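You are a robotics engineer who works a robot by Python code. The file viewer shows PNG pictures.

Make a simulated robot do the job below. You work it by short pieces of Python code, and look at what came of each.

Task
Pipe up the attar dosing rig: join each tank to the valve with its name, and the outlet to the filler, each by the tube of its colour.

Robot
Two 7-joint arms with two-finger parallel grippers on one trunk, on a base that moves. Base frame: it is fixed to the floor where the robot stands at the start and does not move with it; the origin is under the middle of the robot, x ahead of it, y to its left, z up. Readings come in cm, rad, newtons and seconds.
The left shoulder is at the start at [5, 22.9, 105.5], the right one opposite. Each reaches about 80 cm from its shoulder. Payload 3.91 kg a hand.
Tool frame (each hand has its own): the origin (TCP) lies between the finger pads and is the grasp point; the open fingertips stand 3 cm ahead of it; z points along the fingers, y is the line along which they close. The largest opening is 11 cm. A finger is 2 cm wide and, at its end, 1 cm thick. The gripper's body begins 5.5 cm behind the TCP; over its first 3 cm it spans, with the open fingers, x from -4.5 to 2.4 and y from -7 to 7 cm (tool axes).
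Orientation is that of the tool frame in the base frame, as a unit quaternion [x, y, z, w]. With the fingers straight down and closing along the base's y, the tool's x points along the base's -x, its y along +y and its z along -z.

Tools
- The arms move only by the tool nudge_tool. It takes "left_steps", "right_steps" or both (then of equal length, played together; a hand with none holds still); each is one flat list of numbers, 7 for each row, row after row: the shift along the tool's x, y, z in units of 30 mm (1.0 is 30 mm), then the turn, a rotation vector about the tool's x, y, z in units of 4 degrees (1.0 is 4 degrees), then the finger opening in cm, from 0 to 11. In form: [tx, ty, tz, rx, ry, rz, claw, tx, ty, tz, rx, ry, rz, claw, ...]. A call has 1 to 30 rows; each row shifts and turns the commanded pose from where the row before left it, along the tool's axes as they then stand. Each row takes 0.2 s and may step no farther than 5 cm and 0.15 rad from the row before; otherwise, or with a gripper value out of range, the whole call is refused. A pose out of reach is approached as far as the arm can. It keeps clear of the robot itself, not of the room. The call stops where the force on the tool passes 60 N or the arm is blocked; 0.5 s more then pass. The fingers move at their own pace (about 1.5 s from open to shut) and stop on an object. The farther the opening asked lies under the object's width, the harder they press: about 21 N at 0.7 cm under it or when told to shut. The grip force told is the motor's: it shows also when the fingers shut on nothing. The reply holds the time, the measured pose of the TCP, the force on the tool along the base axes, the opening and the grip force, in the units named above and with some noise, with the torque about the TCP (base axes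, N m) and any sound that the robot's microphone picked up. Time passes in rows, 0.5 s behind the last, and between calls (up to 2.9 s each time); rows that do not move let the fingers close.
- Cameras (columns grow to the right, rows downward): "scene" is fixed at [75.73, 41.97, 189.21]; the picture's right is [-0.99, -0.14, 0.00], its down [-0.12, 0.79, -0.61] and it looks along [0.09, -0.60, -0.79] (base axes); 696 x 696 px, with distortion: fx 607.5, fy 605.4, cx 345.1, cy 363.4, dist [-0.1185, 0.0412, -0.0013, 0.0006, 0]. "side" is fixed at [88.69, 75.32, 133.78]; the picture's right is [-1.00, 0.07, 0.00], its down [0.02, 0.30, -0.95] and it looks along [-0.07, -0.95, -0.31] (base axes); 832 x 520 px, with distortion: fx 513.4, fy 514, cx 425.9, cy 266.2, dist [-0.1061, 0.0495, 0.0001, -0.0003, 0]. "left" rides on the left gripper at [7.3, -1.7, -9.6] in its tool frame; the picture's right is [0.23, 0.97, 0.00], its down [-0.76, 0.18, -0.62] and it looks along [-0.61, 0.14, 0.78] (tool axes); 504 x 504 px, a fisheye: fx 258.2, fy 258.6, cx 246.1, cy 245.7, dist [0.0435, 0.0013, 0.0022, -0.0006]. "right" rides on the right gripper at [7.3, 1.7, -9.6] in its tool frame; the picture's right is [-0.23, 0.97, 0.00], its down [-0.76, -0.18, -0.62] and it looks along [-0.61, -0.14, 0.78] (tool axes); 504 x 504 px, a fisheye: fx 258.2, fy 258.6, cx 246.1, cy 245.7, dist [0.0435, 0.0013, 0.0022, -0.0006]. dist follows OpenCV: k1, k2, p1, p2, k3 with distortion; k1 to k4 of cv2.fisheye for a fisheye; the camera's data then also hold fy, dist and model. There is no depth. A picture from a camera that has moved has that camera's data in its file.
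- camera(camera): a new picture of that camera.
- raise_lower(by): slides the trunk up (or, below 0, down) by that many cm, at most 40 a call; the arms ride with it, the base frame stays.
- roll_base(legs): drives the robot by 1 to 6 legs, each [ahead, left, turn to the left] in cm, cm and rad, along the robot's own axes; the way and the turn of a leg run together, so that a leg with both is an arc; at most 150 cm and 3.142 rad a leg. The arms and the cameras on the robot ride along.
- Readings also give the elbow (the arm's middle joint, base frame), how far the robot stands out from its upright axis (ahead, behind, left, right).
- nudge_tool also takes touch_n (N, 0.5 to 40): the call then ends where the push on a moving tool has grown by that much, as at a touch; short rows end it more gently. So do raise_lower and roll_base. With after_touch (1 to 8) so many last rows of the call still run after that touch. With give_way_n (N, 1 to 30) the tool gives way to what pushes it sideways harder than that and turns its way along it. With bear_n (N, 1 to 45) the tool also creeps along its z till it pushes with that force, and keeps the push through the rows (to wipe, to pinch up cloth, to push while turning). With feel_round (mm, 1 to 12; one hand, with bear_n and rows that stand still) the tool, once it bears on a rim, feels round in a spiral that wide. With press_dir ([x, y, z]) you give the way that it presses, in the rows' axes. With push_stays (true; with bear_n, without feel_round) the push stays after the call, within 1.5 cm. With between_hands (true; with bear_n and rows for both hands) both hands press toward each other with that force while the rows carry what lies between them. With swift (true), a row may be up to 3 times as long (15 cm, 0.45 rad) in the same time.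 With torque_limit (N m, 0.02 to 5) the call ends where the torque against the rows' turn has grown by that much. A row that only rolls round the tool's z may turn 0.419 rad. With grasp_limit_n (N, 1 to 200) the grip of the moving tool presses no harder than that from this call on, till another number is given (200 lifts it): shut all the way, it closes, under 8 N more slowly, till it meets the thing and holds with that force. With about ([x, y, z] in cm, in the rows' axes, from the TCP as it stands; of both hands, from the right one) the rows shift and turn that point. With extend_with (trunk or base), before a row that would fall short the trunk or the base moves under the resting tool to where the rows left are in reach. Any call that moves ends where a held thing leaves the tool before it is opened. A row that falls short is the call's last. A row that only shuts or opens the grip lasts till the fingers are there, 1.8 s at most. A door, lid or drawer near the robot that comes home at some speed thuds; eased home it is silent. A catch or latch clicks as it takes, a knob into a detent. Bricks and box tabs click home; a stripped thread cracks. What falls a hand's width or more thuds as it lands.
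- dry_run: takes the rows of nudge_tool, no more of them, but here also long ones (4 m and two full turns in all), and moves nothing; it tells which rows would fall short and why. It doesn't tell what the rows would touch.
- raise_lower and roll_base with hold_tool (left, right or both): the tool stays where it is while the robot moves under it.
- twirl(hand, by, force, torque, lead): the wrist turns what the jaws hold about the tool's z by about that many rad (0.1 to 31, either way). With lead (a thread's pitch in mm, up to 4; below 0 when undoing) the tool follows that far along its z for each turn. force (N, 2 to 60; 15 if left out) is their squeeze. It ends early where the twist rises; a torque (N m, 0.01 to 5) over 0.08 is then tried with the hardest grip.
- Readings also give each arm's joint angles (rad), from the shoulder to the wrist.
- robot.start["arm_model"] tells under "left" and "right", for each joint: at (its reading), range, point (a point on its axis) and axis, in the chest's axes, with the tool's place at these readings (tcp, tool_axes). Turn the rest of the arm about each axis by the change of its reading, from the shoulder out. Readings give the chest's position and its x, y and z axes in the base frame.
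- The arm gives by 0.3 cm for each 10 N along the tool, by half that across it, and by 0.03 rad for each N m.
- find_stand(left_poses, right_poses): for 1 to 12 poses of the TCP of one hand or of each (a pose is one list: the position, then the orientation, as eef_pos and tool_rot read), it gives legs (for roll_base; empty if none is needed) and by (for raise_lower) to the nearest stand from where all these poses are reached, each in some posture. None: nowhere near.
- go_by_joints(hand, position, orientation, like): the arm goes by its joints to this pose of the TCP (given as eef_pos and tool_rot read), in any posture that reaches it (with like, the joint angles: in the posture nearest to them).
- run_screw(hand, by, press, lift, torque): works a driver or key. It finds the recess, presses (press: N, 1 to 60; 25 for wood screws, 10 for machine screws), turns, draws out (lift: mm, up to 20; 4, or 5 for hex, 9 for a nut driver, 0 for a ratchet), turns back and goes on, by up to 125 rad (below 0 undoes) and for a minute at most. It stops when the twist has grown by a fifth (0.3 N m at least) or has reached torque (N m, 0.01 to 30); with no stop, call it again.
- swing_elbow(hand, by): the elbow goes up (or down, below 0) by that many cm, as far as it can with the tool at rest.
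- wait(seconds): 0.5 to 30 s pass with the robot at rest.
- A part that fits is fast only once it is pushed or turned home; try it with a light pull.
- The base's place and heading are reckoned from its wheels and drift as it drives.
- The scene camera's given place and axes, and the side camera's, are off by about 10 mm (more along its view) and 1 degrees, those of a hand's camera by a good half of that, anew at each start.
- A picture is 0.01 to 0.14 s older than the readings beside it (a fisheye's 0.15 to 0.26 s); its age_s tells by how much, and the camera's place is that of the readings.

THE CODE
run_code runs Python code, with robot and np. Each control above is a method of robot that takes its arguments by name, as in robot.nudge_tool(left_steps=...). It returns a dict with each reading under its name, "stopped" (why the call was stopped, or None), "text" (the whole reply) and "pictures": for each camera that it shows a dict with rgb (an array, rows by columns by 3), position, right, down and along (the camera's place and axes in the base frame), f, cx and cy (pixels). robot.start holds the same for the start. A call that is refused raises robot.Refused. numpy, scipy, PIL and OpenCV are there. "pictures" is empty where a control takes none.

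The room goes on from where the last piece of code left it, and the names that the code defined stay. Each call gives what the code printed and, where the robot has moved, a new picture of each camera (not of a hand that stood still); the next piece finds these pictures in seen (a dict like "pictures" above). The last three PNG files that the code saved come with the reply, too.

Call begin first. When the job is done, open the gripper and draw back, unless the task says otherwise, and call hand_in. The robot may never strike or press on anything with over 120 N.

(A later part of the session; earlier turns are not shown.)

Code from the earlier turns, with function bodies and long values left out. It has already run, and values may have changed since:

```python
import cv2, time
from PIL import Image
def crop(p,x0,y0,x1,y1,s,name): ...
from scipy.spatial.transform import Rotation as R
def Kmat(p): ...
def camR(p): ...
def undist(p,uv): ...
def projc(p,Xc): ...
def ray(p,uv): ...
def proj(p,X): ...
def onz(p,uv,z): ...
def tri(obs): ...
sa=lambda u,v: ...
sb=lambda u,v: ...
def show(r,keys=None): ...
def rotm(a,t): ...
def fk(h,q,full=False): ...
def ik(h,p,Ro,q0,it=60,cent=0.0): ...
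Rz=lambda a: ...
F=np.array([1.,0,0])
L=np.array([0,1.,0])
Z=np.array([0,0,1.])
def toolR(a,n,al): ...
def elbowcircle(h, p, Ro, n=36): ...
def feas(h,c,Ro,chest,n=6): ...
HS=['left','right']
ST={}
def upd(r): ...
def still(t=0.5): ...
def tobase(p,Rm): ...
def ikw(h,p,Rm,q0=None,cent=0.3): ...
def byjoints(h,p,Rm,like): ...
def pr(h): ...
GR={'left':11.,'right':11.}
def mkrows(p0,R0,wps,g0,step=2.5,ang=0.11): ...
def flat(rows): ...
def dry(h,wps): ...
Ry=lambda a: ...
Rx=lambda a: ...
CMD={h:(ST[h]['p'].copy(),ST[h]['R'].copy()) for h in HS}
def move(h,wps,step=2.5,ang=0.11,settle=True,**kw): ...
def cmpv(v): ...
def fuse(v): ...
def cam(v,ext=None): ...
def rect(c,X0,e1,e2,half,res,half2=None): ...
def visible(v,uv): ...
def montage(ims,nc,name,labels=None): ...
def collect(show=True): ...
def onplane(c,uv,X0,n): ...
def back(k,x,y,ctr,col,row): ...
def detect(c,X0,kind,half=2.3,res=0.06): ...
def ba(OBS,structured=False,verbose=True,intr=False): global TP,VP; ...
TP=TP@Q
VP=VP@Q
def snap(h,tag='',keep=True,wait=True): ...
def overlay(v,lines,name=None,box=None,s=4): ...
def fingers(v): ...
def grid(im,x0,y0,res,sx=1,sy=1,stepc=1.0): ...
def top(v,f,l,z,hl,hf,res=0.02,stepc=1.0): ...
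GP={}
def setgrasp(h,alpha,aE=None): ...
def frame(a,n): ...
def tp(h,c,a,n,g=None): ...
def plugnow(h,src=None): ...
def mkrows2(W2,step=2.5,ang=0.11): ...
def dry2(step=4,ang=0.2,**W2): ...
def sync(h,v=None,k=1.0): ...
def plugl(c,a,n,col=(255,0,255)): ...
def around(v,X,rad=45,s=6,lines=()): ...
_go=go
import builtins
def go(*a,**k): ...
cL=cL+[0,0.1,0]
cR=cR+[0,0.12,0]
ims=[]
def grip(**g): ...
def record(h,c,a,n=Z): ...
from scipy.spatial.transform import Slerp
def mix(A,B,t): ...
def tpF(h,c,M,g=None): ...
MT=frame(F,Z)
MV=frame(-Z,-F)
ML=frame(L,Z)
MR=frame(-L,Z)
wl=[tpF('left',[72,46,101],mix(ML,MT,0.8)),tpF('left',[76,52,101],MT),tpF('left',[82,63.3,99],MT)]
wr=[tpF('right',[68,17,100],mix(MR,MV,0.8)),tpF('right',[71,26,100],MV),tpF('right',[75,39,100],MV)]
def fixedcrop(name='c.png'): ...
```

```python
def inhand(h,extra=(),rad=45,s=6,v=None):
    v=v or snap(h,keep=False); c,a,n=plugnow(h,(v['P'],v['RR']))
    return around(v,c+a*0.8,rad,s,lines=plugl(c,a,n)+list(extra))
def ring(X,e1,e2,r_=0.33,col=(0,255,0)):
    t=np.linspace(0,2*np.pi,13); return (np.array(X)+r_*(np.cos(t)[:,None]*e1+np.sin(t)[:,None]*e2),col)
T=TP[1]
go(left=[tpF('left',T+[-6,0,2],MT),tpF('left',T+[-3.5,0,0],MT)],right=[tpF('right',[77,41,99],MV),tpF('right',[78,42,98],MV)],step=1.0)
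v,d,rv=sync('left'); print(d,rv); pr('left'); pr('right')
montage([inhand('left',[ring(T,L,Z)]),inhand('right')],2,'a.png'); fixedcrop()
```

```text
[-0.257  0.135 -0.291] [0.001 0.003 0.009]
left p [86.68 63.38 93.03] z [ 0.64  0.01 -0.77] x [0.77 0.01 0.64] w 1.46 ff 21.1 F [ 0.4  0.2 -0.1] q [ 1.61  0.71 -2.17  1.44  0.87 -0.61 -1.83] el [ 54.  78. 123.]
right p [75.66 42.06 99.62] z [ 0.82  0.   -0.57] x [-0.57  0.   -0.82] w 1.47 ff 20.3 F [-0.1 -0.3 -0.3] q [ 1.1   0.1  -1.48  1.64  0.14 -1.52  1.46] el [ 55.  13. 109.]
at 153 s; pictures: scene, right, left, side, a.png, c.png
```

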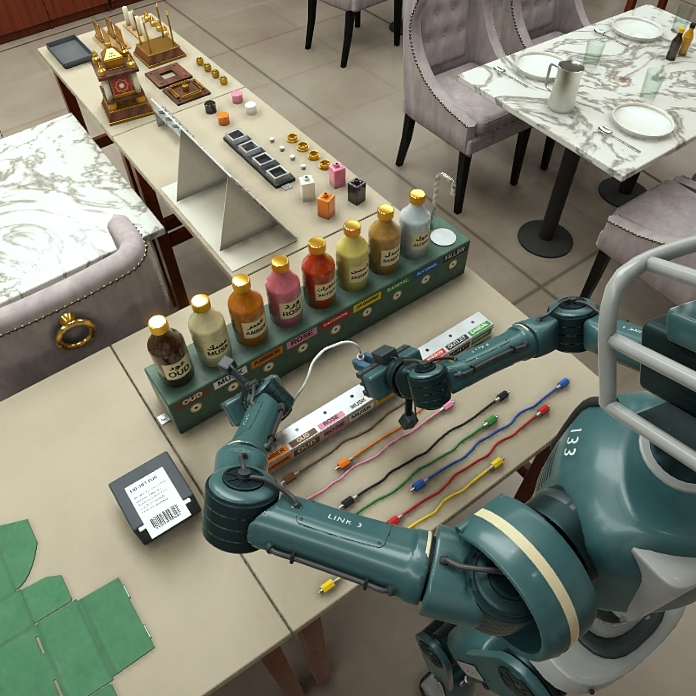

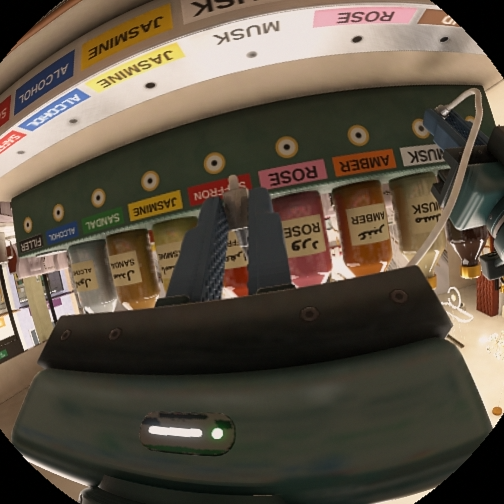

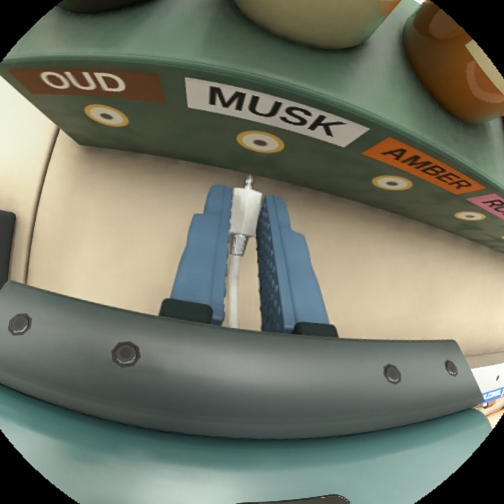

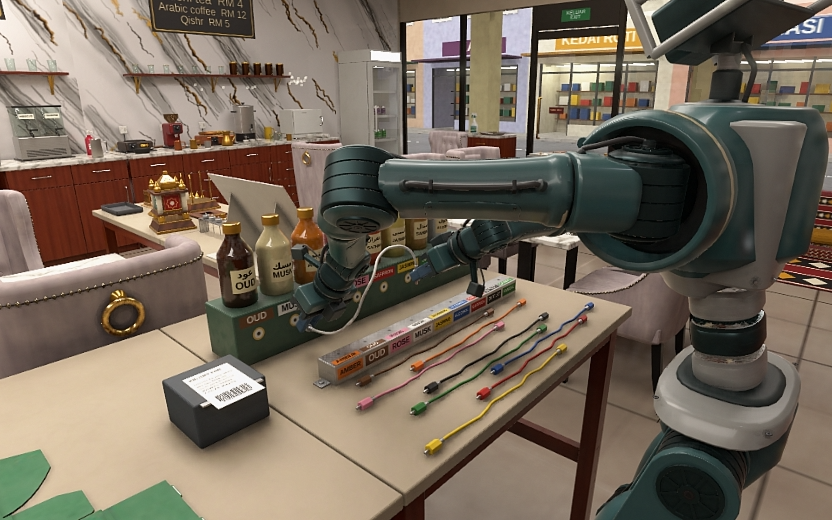

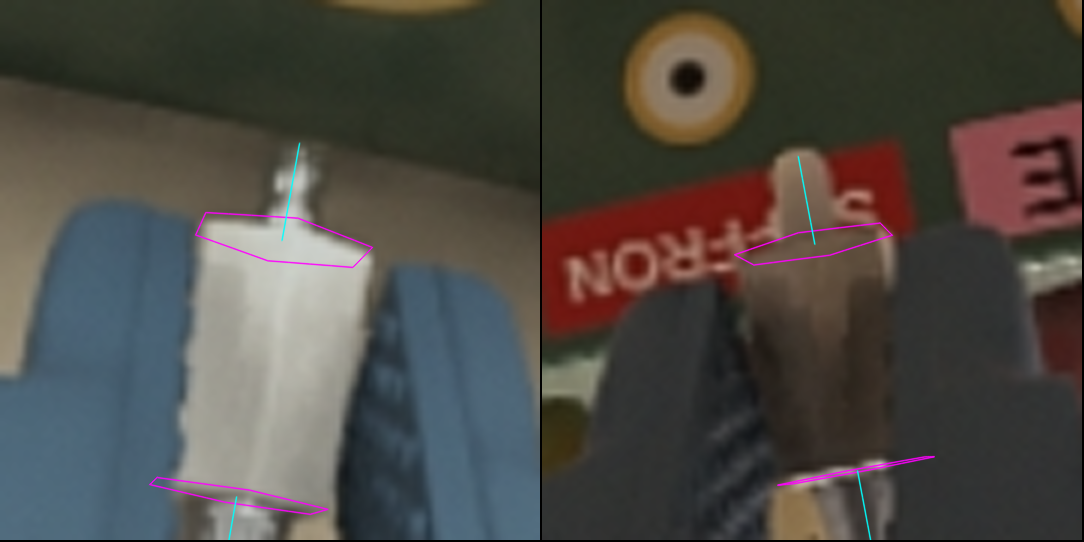

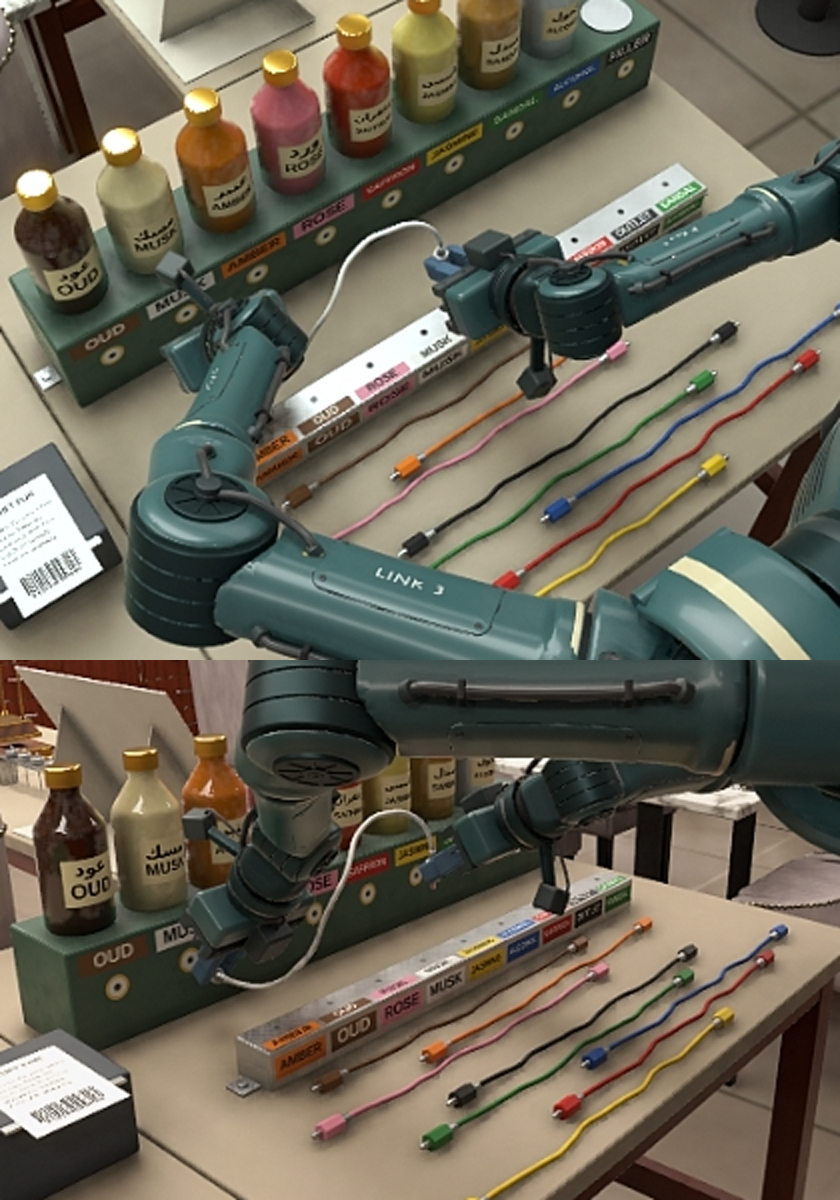

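```python
def align(h,c,M,tol=0.06,n=3,verbose=True):
    for i in range(n):
        go(**{h:[tpF(h,c,M)]},step=0.5)
        v=snap(h,keep=False,wait=False); cc,a,nn=plugnow(h,(v['P'],v['RR'])); tip=cc+1.98*a; e=tip-(np.array(c)+1.98*M[:,0])
        lat=e-M[:,0]*(e@M[:,0])
        if verbose: print(' align',h,e.round(3),(a-M[:,0]).round(3))
        if np.linalg.norm(lat)<tol: break
        if i<n-1: sync(h,v,0.8)
    return v
def depth(h,port,ax):
    v=snap(h,keep=False,wait=False); c,a,n=plugnow(h,(v['P'],v['RR'])); e=c+1.98*a-port; d=e@ax
    return d,e-d*ax,v
v=align('left',T-F*2.3,MT)
im1=inhand('left',[ring(T,L,Z)],v=v)
r=go(left=[tpF('left',T-F*1.5,MT)],step=0.05,touch_n=4)
d,lat,v=depth('left',T,F); print('depth',d,lat); pr('left')
montage([im1,inhand('left',[ring(T,L,Z)],v=v)],2,'a.png')
```

```text
align left [0.06  0.137 0.071] [-0.    -0.001  0.006]
 align left [-0.01  -0.052 -0.023] [-0.     0.    -0.004]
TEXT ["stopped in row 15 (left hand): the force on the tool changed by as much as was asked; the commanded pose now lies on the row's line, as far along as the tool got"]
RESYNC left stopped in row 15 (left hand): the force on the tool changed by as much as was asked; the commanded pose now lies on the row's line, as far along as the tool got [-0.2   -0.095  0.033] 0.0042643475678554804
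depth 0.258277983793505 [ 0.    -0.039 -0.03 ]
left p [88.6  63.16 93.34] z [ 0.64  0.   -0.77] x [ 0.77 -0.    0.64] w 1.46 ff 20.5 F [-0.5  0.4 -0.4] q [ 1.59  0.67 -2.13  1.34  0.97 -0.59 -1.96] el [ 55.  77. 123.]
at 160 s; pictures: scene, left, side, a.png
```

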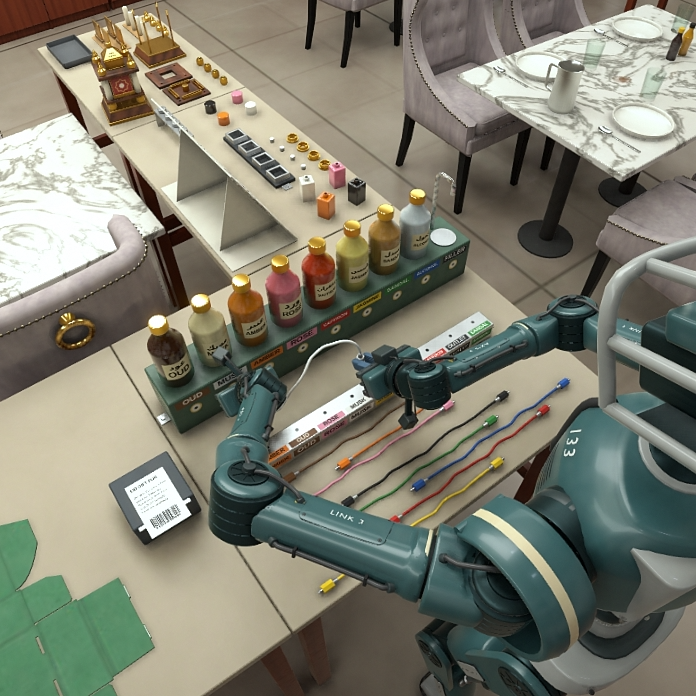

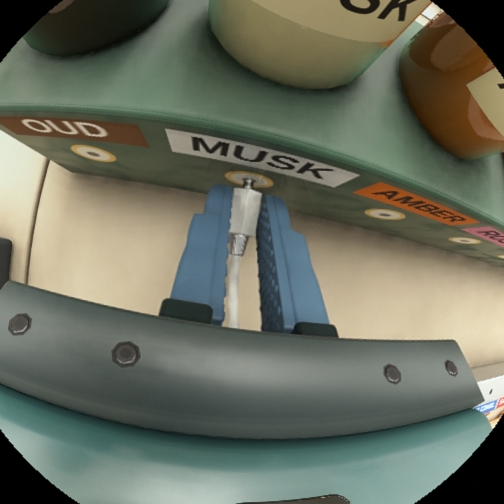

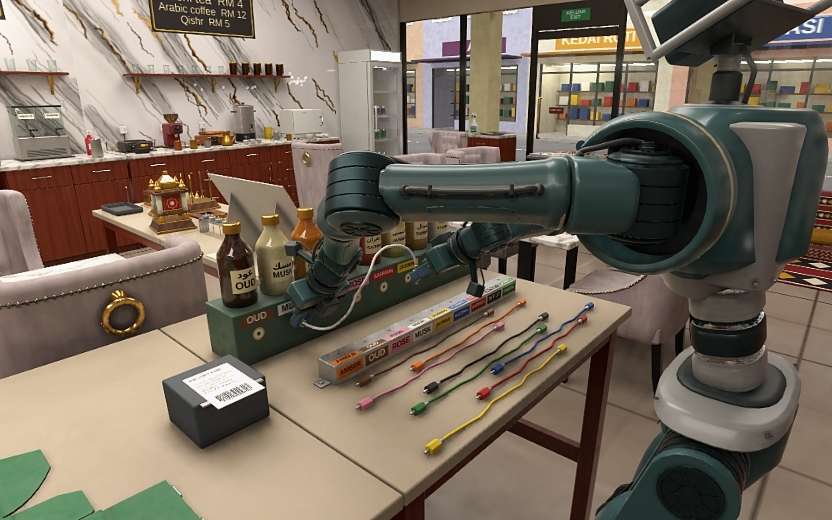

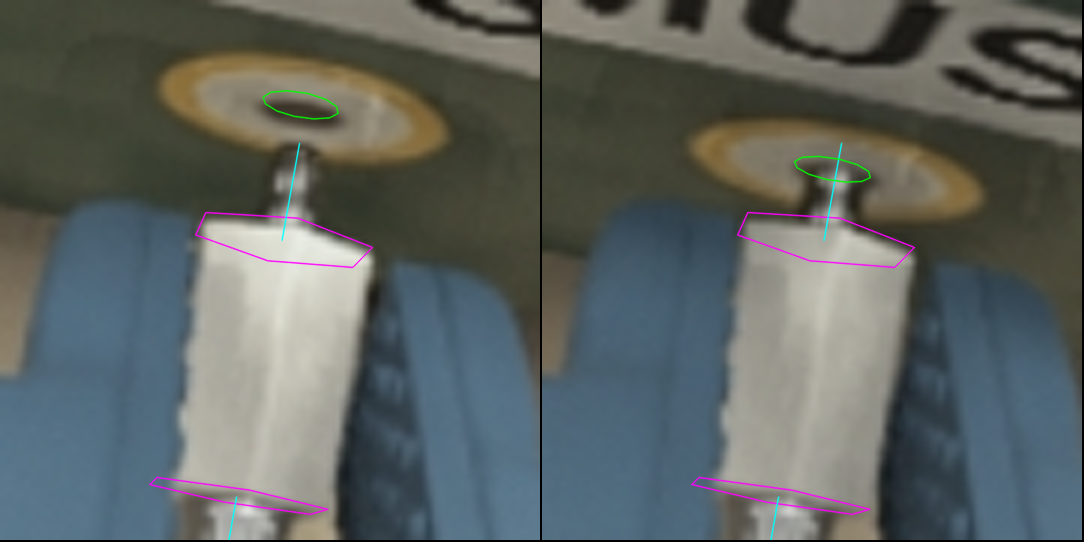

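```python
def shift(h,d,**k): return go(**{h:[(CMD[h][0]+np.array(d,float),CMD[h][1])]},**k)
for i in range(14):
    r=shift('left',F*0.1,step=0.05)
    d,lat,v=depth('left',T,F); print(i,'depth',round(d,3),lat.round(2),'F',ST['left']['f'].round(1),'tq',ST['left']['tq'].round(2),ST['left']['w'])
    if -ST['left']['f'][0]>15 or np.abs(ST['left']['f'][1:]).max()>6: break
montage([inhand('left',[ring(T,L,Z)],v=v)],1,'a.png')
```

```text
0 depth 0.225 [ 0.    0.   -0.01] F [-1.9  0.4 -1.9] tq [-0.01  0.14  0.06] 1.46
1 depth 0.317 [ 0.   -0.03  0.03] F [-5.3  1.1 -1.8] tq [0.03 0.18 0.06] 1.46
2 depth 0.317 [ 0.   -0.03  0.03] F [-5.2  0.8 -1.9] tq [0.04 0.16 0.07] 1.46
3 depth 0.353 [ 0.   -0.01  0.02] F [-7.1  1.8 -1.7] tq [0.06 0.21 0.07] 1.46
4 depth 0.408 [ 0.   -0.01  0.03] F [-7.6  1.3 -1.4] tq [0.02 0.27 0.03] 1.46
5 depth 0.536 [ 0.   -0.04  0.01] F [-9.1  1.8 -1. ] tq [0.05 0.26 0.1 ] 1.46
6 depth 0.565 [ 0.   -0.01 -0.01] F [-10.3   1.8  -0.4] tq [0.02 0.25 0.1 ] 1.46
7 depth 0.58 [ 0.   -0.03 -0.07] F [-11.4   1.5   0.2] tq [0.04 0.26 0.06] 1.46
8 depth 0.836 [ 0.   -0.02  0.  ] F [-8.6  1.9 -0.2] tq [0.03 0.18 0.08] 1.46
TEXT ['heard: snap']
9 depth 0.85 [ 0.   -0.02 -0.05] F [-8.5  1.9 -1.5] tq [0.06 0.25 0.07] 1.46
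10 depth 0.963 [0.   0.01 0.01] F [-11.    1.2  -1. ] tq [0.01 0.29 0.06] 1.46
11 depth 0.963 [0.   0.01 0.01] F [-11.5   1.5  -0.8] tq [0.04 0.3  0.02] 1.46
12 depth 1.05 [0.   0.02 0.06] F [-16.7   2.4   0.2] tq [0.03 0.34 0.04] 1.46
at 173 s; pictures: scene, left, side, a.png
```

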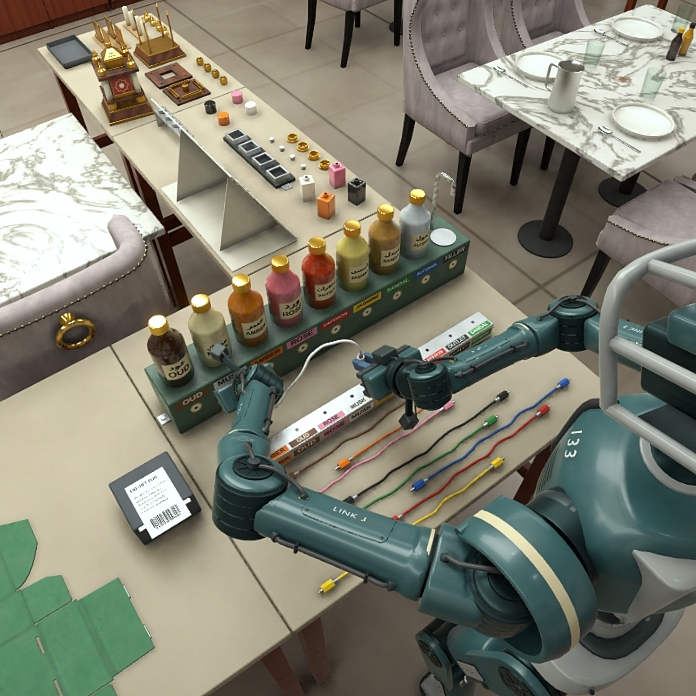

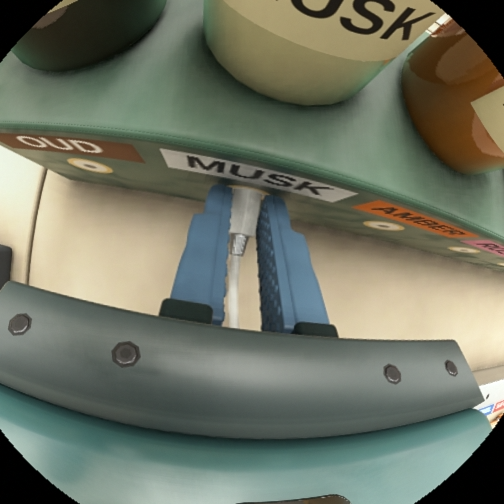

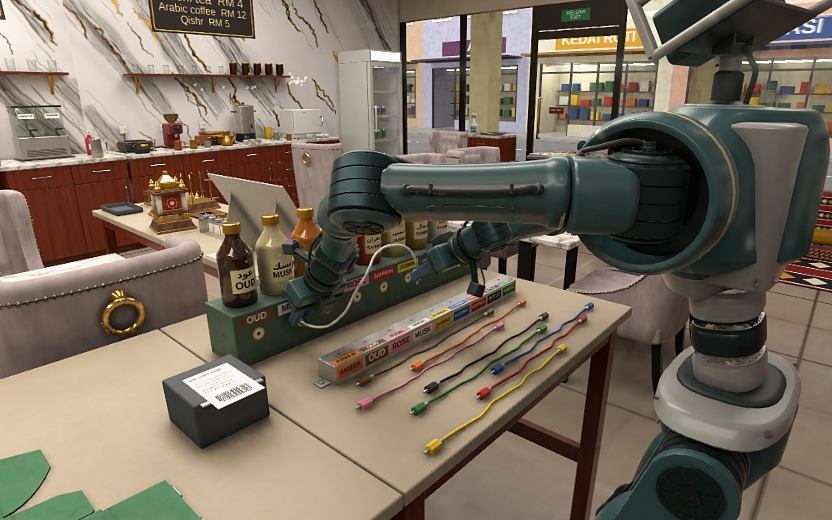

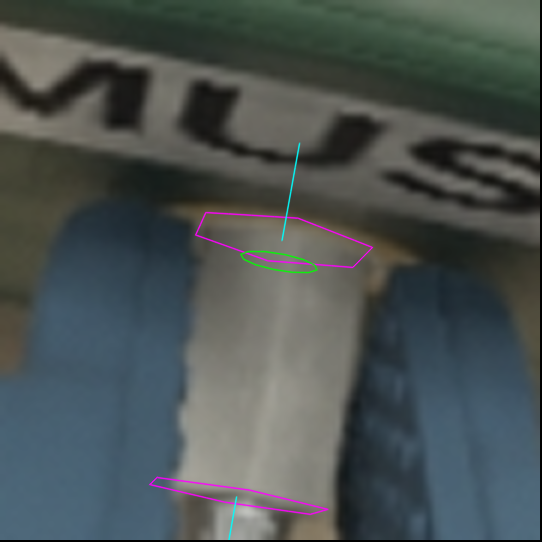

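```python
for i in range(10):
    r=shift('left',-F*0.12,step=0.06)
    d,lat,v=depth('left',T,F); print(i,'depth',round(d,3),lat.round(2),'F',ST['left']['f'].round(1))
    if ST['left']['f'][0]>2.5 or d<0.65: break
im1=inhand('left',[ring(T,L,Z)],v=v)
shift('left',F*0.12,step=0.06); print(ST['left']['f'])
montage([im1],1,'a.png')
```

```text
0 depth 0.978 [0.   0.01 0.01] F [-12.1   1.2  -0.8]
1 depth 0.972 [ 0.    0.01 -0.03] F [-10.9   2.1  -1.3]
2 depth 0.969 [ 0.  0. -0.] F [-7.1  1.5 -3.2]
3 depth 0.92 [ 0.   -0.01 -0.04] F [-3.1  1.6 -2.7]
4 depth 0.98 [ 0.   -0.01 -0.02] F [ 0.4  2.1 -3. ]
5 depth 0.957 [ 0.   -0.02  0.02] F [ 3.6  1.1 -4.4]
[-0.835  3.279 -2.05 ]
at 181 s; pictures: scene, side, a.png
```

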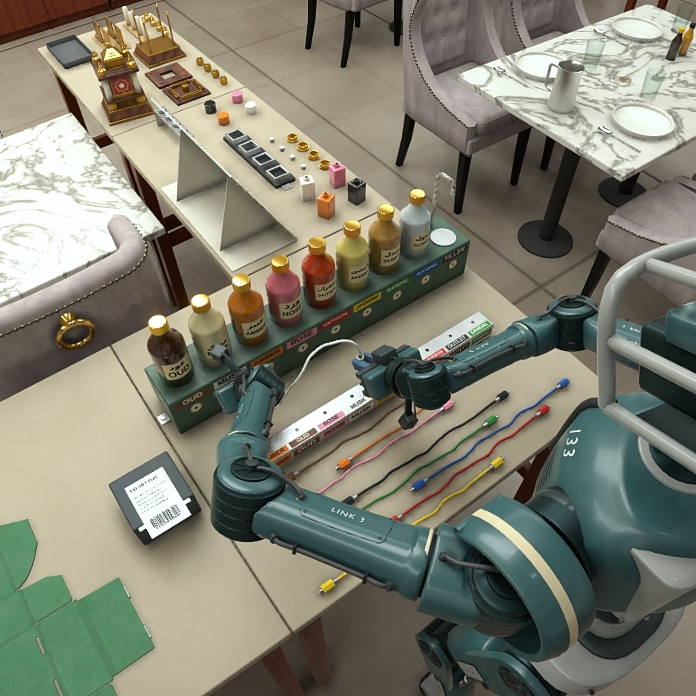

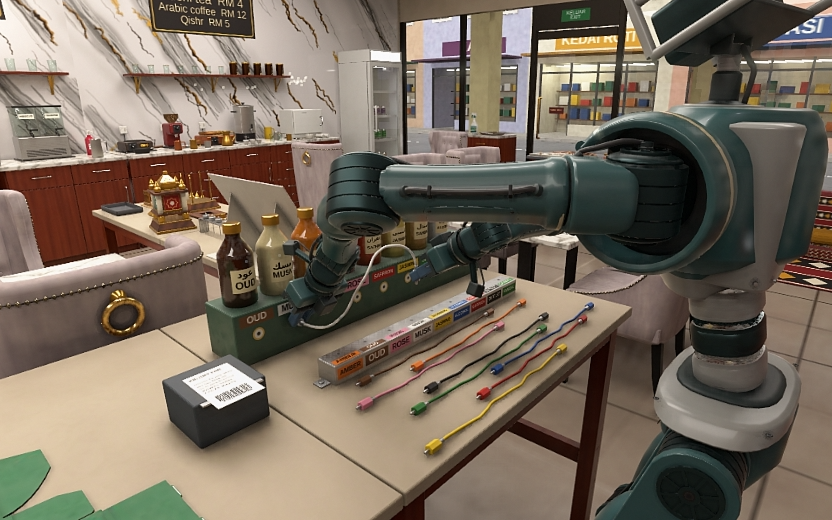

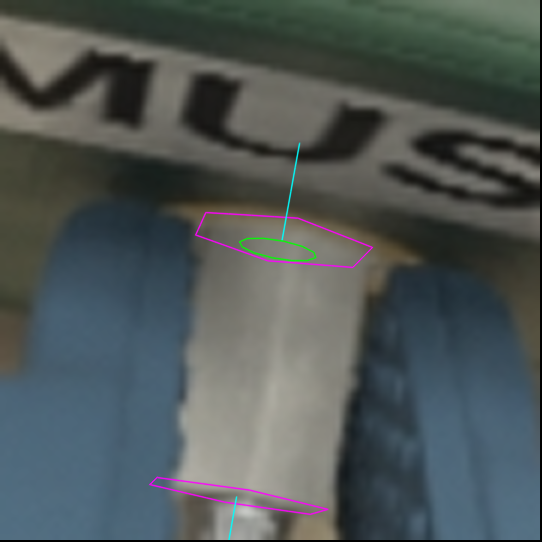

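```python
grip(left=3.0)
p,Rm=CMD['left']
go(left=[(p+[-1.5,0,3],Rm),(p+[-4,2,8],Rm),(p+[-10,5,12],Rm)],step=1.0); pr('left')
V=VP[3]
go(right=[tpF('right',V+[1,0,7],MV),tpF('right',V+[0,0,3.5],MV)],step=1.0)
sync('right')
v=align('right',V+Z*2.3,MV); pr('right')
montage([inhand('right',[ring(V,L,F)],v=v)],1,'a.png'); fixedcrop()
```

```text
left p [ 79.32  68.23 105.37] z [ 0.64 -0.   -0.77] x [ 0.77 -0.01  0.64] w 2.99 ff 0.0 F [-0.3 -0.1 -0.1] q [ 1.94  1.09 -2.14  1.87  1.06 -0.84 -2.1 ] el [ 45.  86. 128.]
 align right [-0.019  0.122 -0.031] [0.005 0.004 0.   ]
 align right [-0.042  0.101 -0.015] [-0.    -0.004  0.   ]
 align right [ 0.033 -0.008 -0.031] [ 0.    -0.004  0.   ]
right p [74.87 44.7  92.89] z [ 0.82 -0.   -0.57] x [-0.57 -0.   -0.82] w 1.47 ff 21.1 F [ 0.  -0.5  0. ] q [ 1.01  0.01 -1.57  1.46  0.05 -1.44  1.55] el [ 54.  15. 107.]
at 193 s; pictures: scene, right, left, side, a.png, c.png
```

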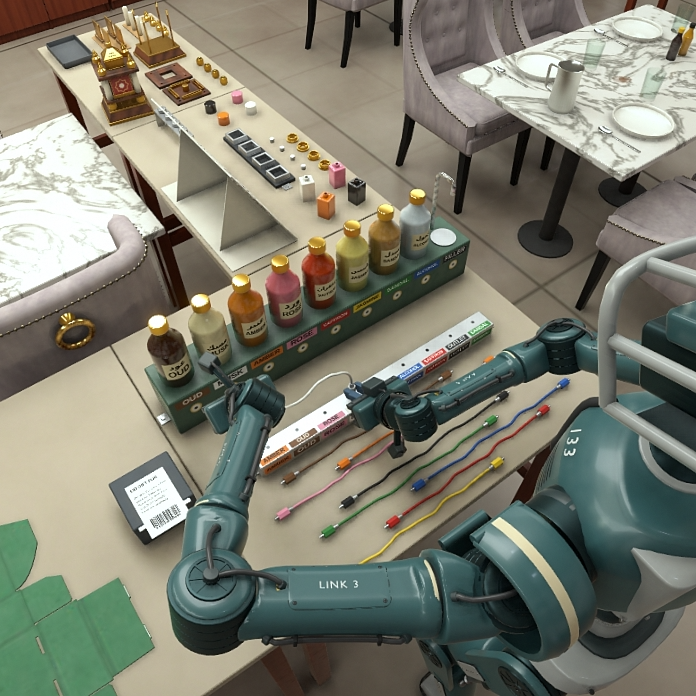

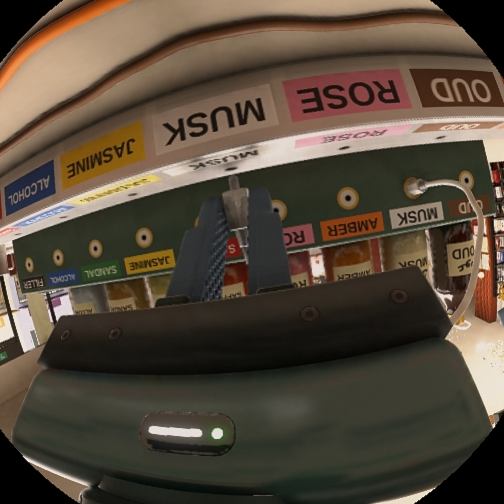

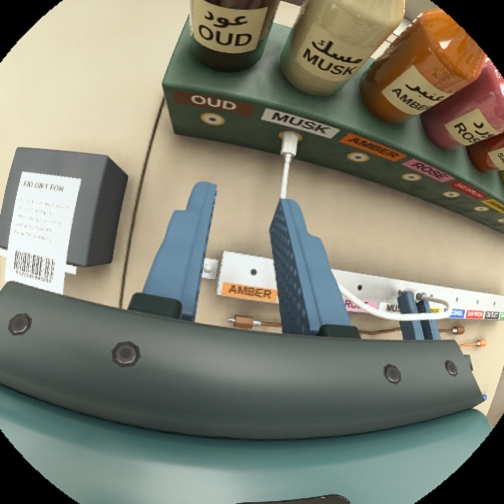

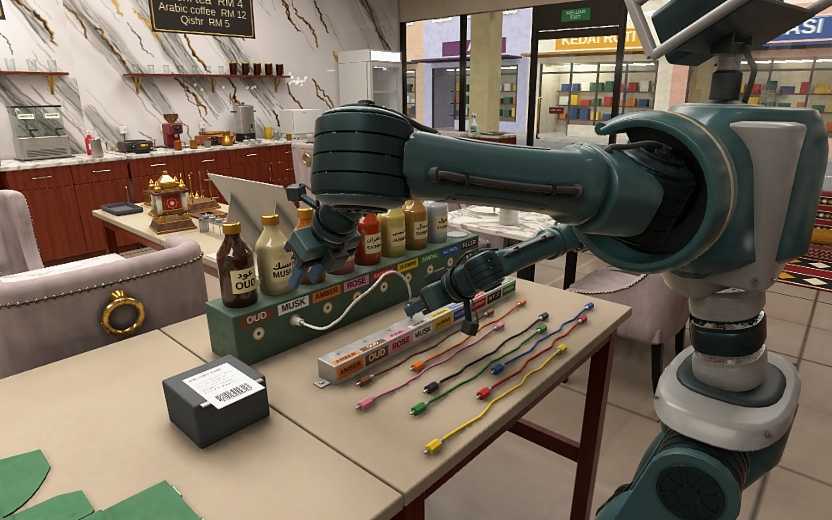

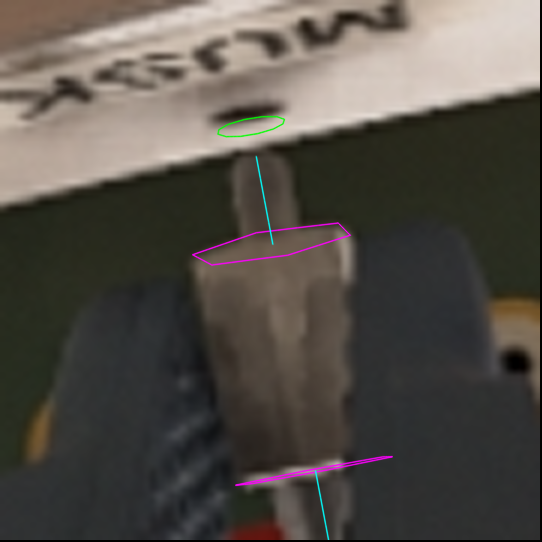

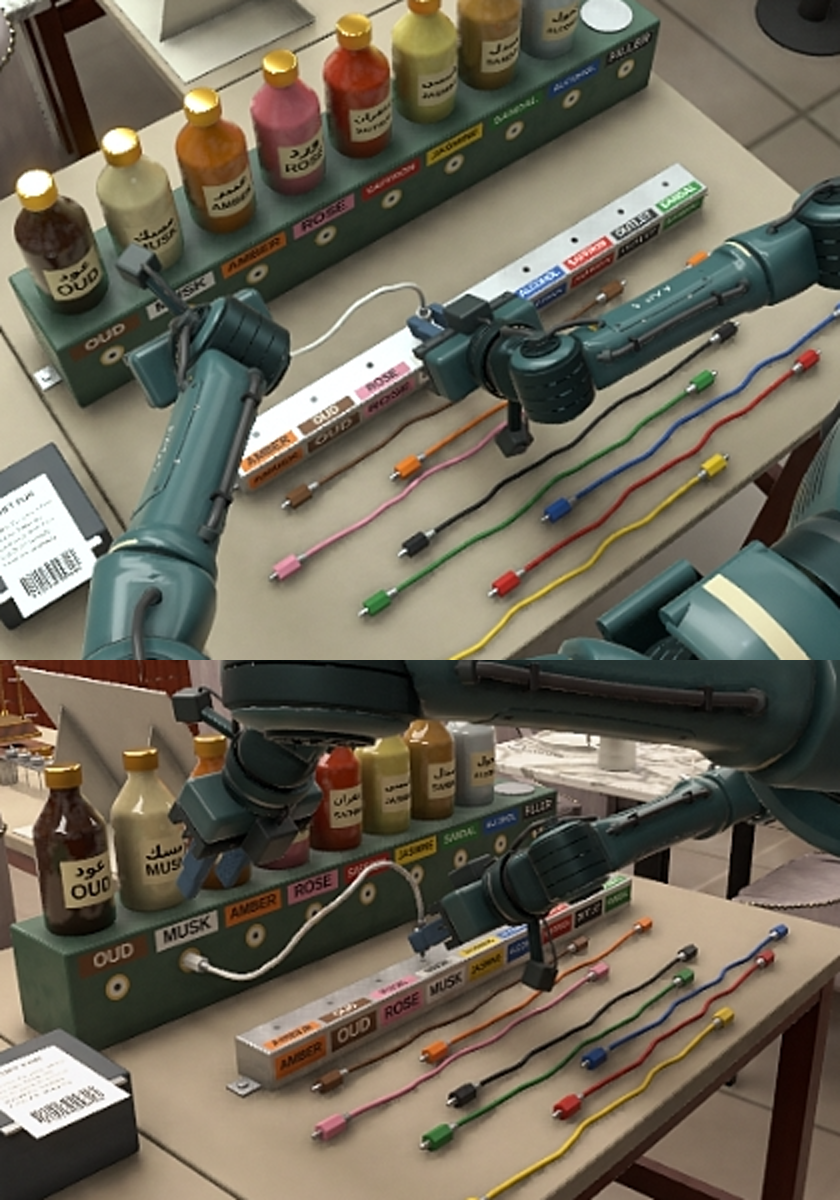

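```python
def feed(h,port,ax,fmax=20,verbose=True,first=0.4):
    f0=ST[h]['f'].copy(); snapd=False; log=[]
    for i in range(26):
        r=shift(h,ax*(first if i==0 else 0.12),step=0.06)
        if 'heard' in r['text']: snapd=snapd or 'snap' in r['text']
        d,lat,v=depth(h,port,ax); f=ST[h]['f']; fa=-(f@ax); fl=f+fa*ax
        log.append(f'{d:.2f}/{fa:.1f}/{np.linalg.norm(fl):.1f}')
        if d<0.12 and fa>4: res='rim'; break
        if np.linalg.norm(fl)>9: res='side'; break
        if snapd and fa>14: res='home'; break
        if fa>fmax: res='home?' if d>0.85 else 'stuck'; break
        if d>1.25: res='slip'; break
        if np.linalg.norm(fl)>2.5 and d>0.25: shift(h,fl/np.linalg.norm(fl)*0.04,step=0.06,settle=False)
    else: res='timeout'
    print(h,res,'snap',snapd,'lat',lat.round(2),'F',f.round(1),' depth/axial/side:',' '.join(log))
    return res,v
def pulltest(h,port,ax):
    log=[]; fa=-(ST[h]['f']@ax)
    for i in range(10):
        shift(h,-ax*np.clip((fa+3)/45,0.08,0.25),step=0.08)
        d,lat,v=depth(h,port,ax); fa=-(ST[h]['f']@ax); log.append(f'{d:.2f}/{fa:.1f}')
        if fa<-2.5 or d<0.65: break
    ok=fa<-2.5 and d>0.72
    print(h,'pull','holds' if ok else 'FAILED',' '.join(log))
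    if ok: shift(h,ax*0.1,step=0.08)
    return ok,v
res,v=feed('right',V,-Z)
ims=[inhand('right',[ring(V,L,F)],v=v)]
if res=='home':
    ok,v=pulltest('right',V,-Z); ims.append(inhand('right',[ring(V,L,F)],v=v))
montage(ims,2,'a.png')
```

```text
TEXT ['heard: snap']
RESYNC right None [-0.124  0.019  0.805] 0.021647986235642135
right home snap True lat [0. 0. 0.] F [-1.6 -2.1 14.9]  depth/axial/side: 0.02/0.4/0.7 0.21/2.0/0.1 0.24/2.5/0.6 0.25/3.6/0.1 0.28/4.1/0.7 0.39/6.3/0.8 0.50/7.6/0.7 0.50/8.0/0.4 0.43/9.7/1.0 0.54/10.7/1.3 0.55/11.4/1.2 0.90/8.8/0.9 0.94/9.2/1.1 0.98/10.9/1.3 0.99/13.1/2.1 0.98/14.9/2.6
RESYNC right None [ 0.042 -0.014 -0.88 ] 0.017312869132863035
right pull holds 0.98/11.0 0.98/6.6 0.96/1.7 0.96/2.0 1.00/-0.1 1.02/-2.0 0.95/-5.0
at 220 s; pictures: scene, right, side, a.png
```

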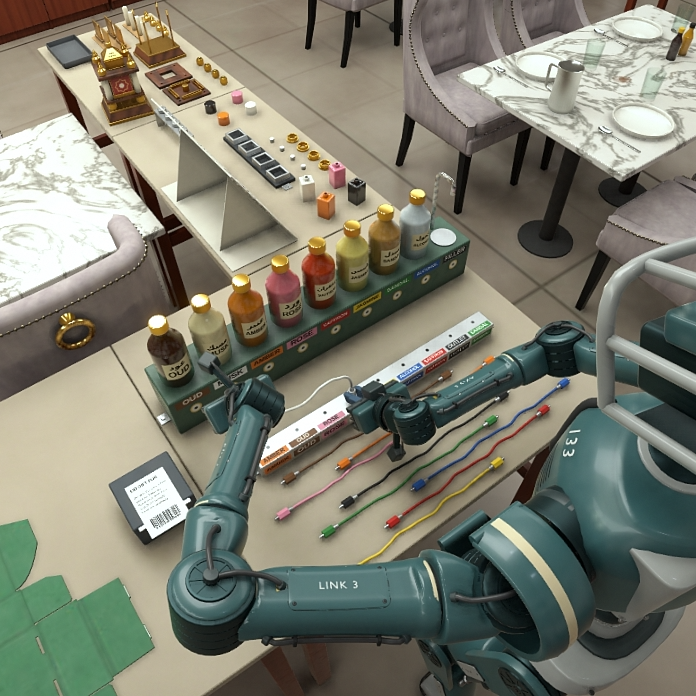

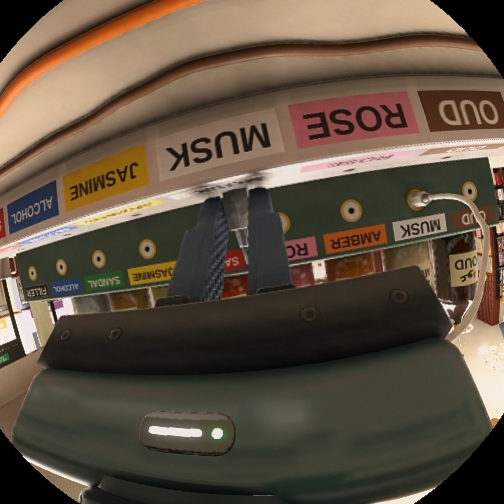

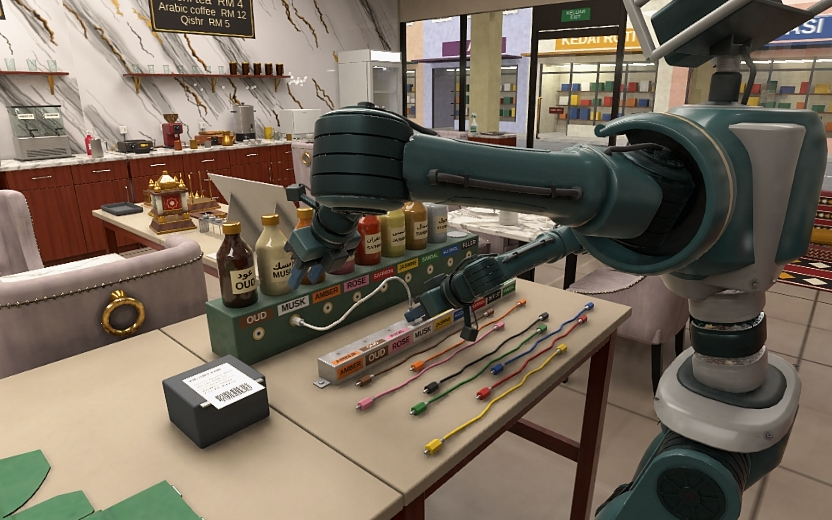

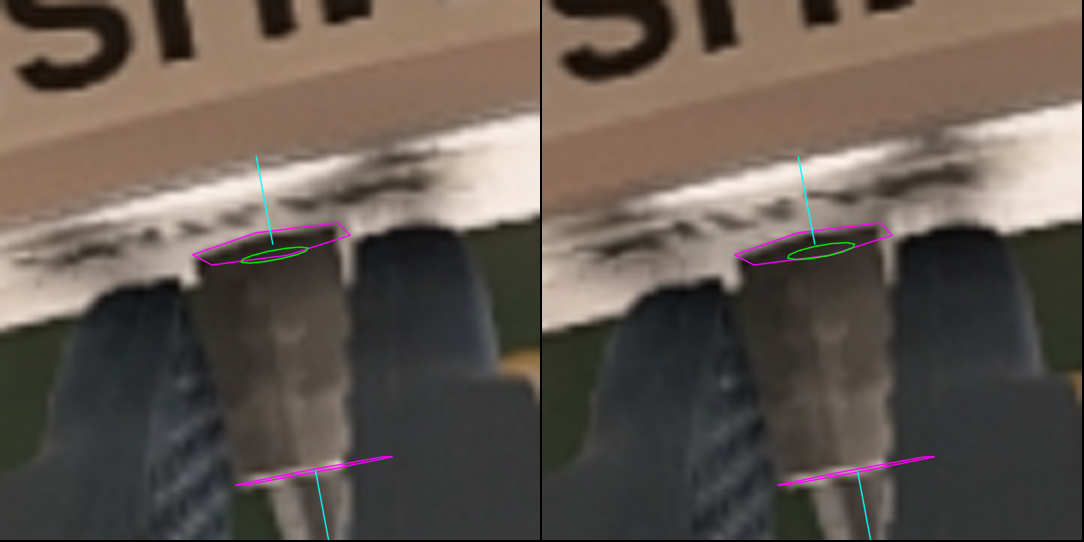

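```python
def go(left=None,right=None,step=2.5,ang=0.11,settle=True,contact=False,**kw):
    W2={h:w for h,w in (('left',left),('right',right)) if w is not None}
    rows,poses=mkrows2(W2,step,ang); n=len(list(rows.values())[0]); r=None; heard=''
    for i in range(0,n,30):
        r=robot.nudge_tool(**{h+'_steps':flat(rows[h][i:i+30]) for h in rows},**kw); upd(r); j=min(i+29,n-1)
        for h in rows: GR[h]=rows[h][j][6]; CMD[h]=poses[h][j]
        extra=[l for l in r['text'].split('\n') if not any(l.startswith(k) for k in ['clock','left_','right_','trunk travel','robot x','stands out','chest ']) and 'joints allow' not in l]
        if extra: print('TEXT',extra); heard+=' '.join(extra)
        bad=r['stopped'] or (not contact and any(np.linalg.norm(CMD[h][0]-ST[h]['p'])>1.0 for h in rows))
        if bad: break
    if settle:
        r2=still()
        if 'heard' in r2['text']: e=[l for l in r2['text'].split('\n') if 'heard' in l]; print('TEXT',e); heard+=' '.join(e)
    r['bad']=bool(bad); r['heard']=heard
    for h in rows:
        d=ST[h]['p']-CMD[h][0]; da=np.linalg.norm(R.from_matrix(ST[h]['R'].T@CMD[h][1]).as_rotvec())
        if r['stopped'] or (not contact and (np.linalg.norm(d)>0.8 or da>0.04)):
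            print('RESYNC',h,d,round(da,3),'F',ST[h]['f']); CMD[h]=(ST[h]['p'].copy(),ST[h]['R'].copy()); r['bad']=True
    return r
def shift(h,d,**k): return go(**{h:[(CMD[h][0]+np.array(d,float),CMD[h][1])]},contact=True,**k)
def grip(**g): return go(**{h:[(CMD[h][0],CMD[h][1],w)] for h,w in g.items()},contact=True)
def feed(h,port,ax,fmax=20,first=0.4):
    snapd=False; log=[]
    for i in range(30):
        r=shift(h,ax*(first if i==0 else 0.14),step=0.07)
        snapd=snapd or 'snap' in r['heard']
        d,lat,v=depth(h,port,ax); f=ST[h]['f']; fa=-(f@ax); fl=f+fa*ax
        log.append(f'{d:.2f}/{fa:.0f}/{np.linalg.norm(fl):.0f}')
        if r['stopped']: res='stopped'; break
        if d<0.15 and fa>4.5: res='rim'; break
        if np.linalg.norm(fl)>9: res='side'; break
        if snapd and fa>13: res='home'; break
        if fa>fmax: res='home?' if d>0.85 else 'stuck'; break
        if d>1.25: res='slip'; break
        if np.linalg.norm(fl)>2.5 and d>0.25: shift(h,fl/np.linalg.norm(fl)*0.04,step=0.06,settle=False)
    else: res='timeout'
    print(h,res,'snap',snapd,'lat',lat.round(2),'F',f.round(1),' depth/axial/side:',' '.join(log))
    return res,v
grip(right=3.0); sync('right')
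p,Rm=CMD['right']
go(right=[(p+[-3,0,1.5],Rm),(p+[-7,-2,6],Rm),(p+[-8,-10,12],Rm)],step=1.0,touch_n=3); pr('right')
fixedcrop()
```

```text
right p [ 66.59  34.48 103.74] z [ 0.82 -0.   -0.58] x [-0.58  0.   -0.82] w 2.96 ff 0.0 F [0.1 0.  0. ] q [ 1.08  0.34 -1.45  2.16  0.16 -1.82  1.49] el [ 54.   5. 109.]
at 232 s; pictures: scene, right, side, c.png
```

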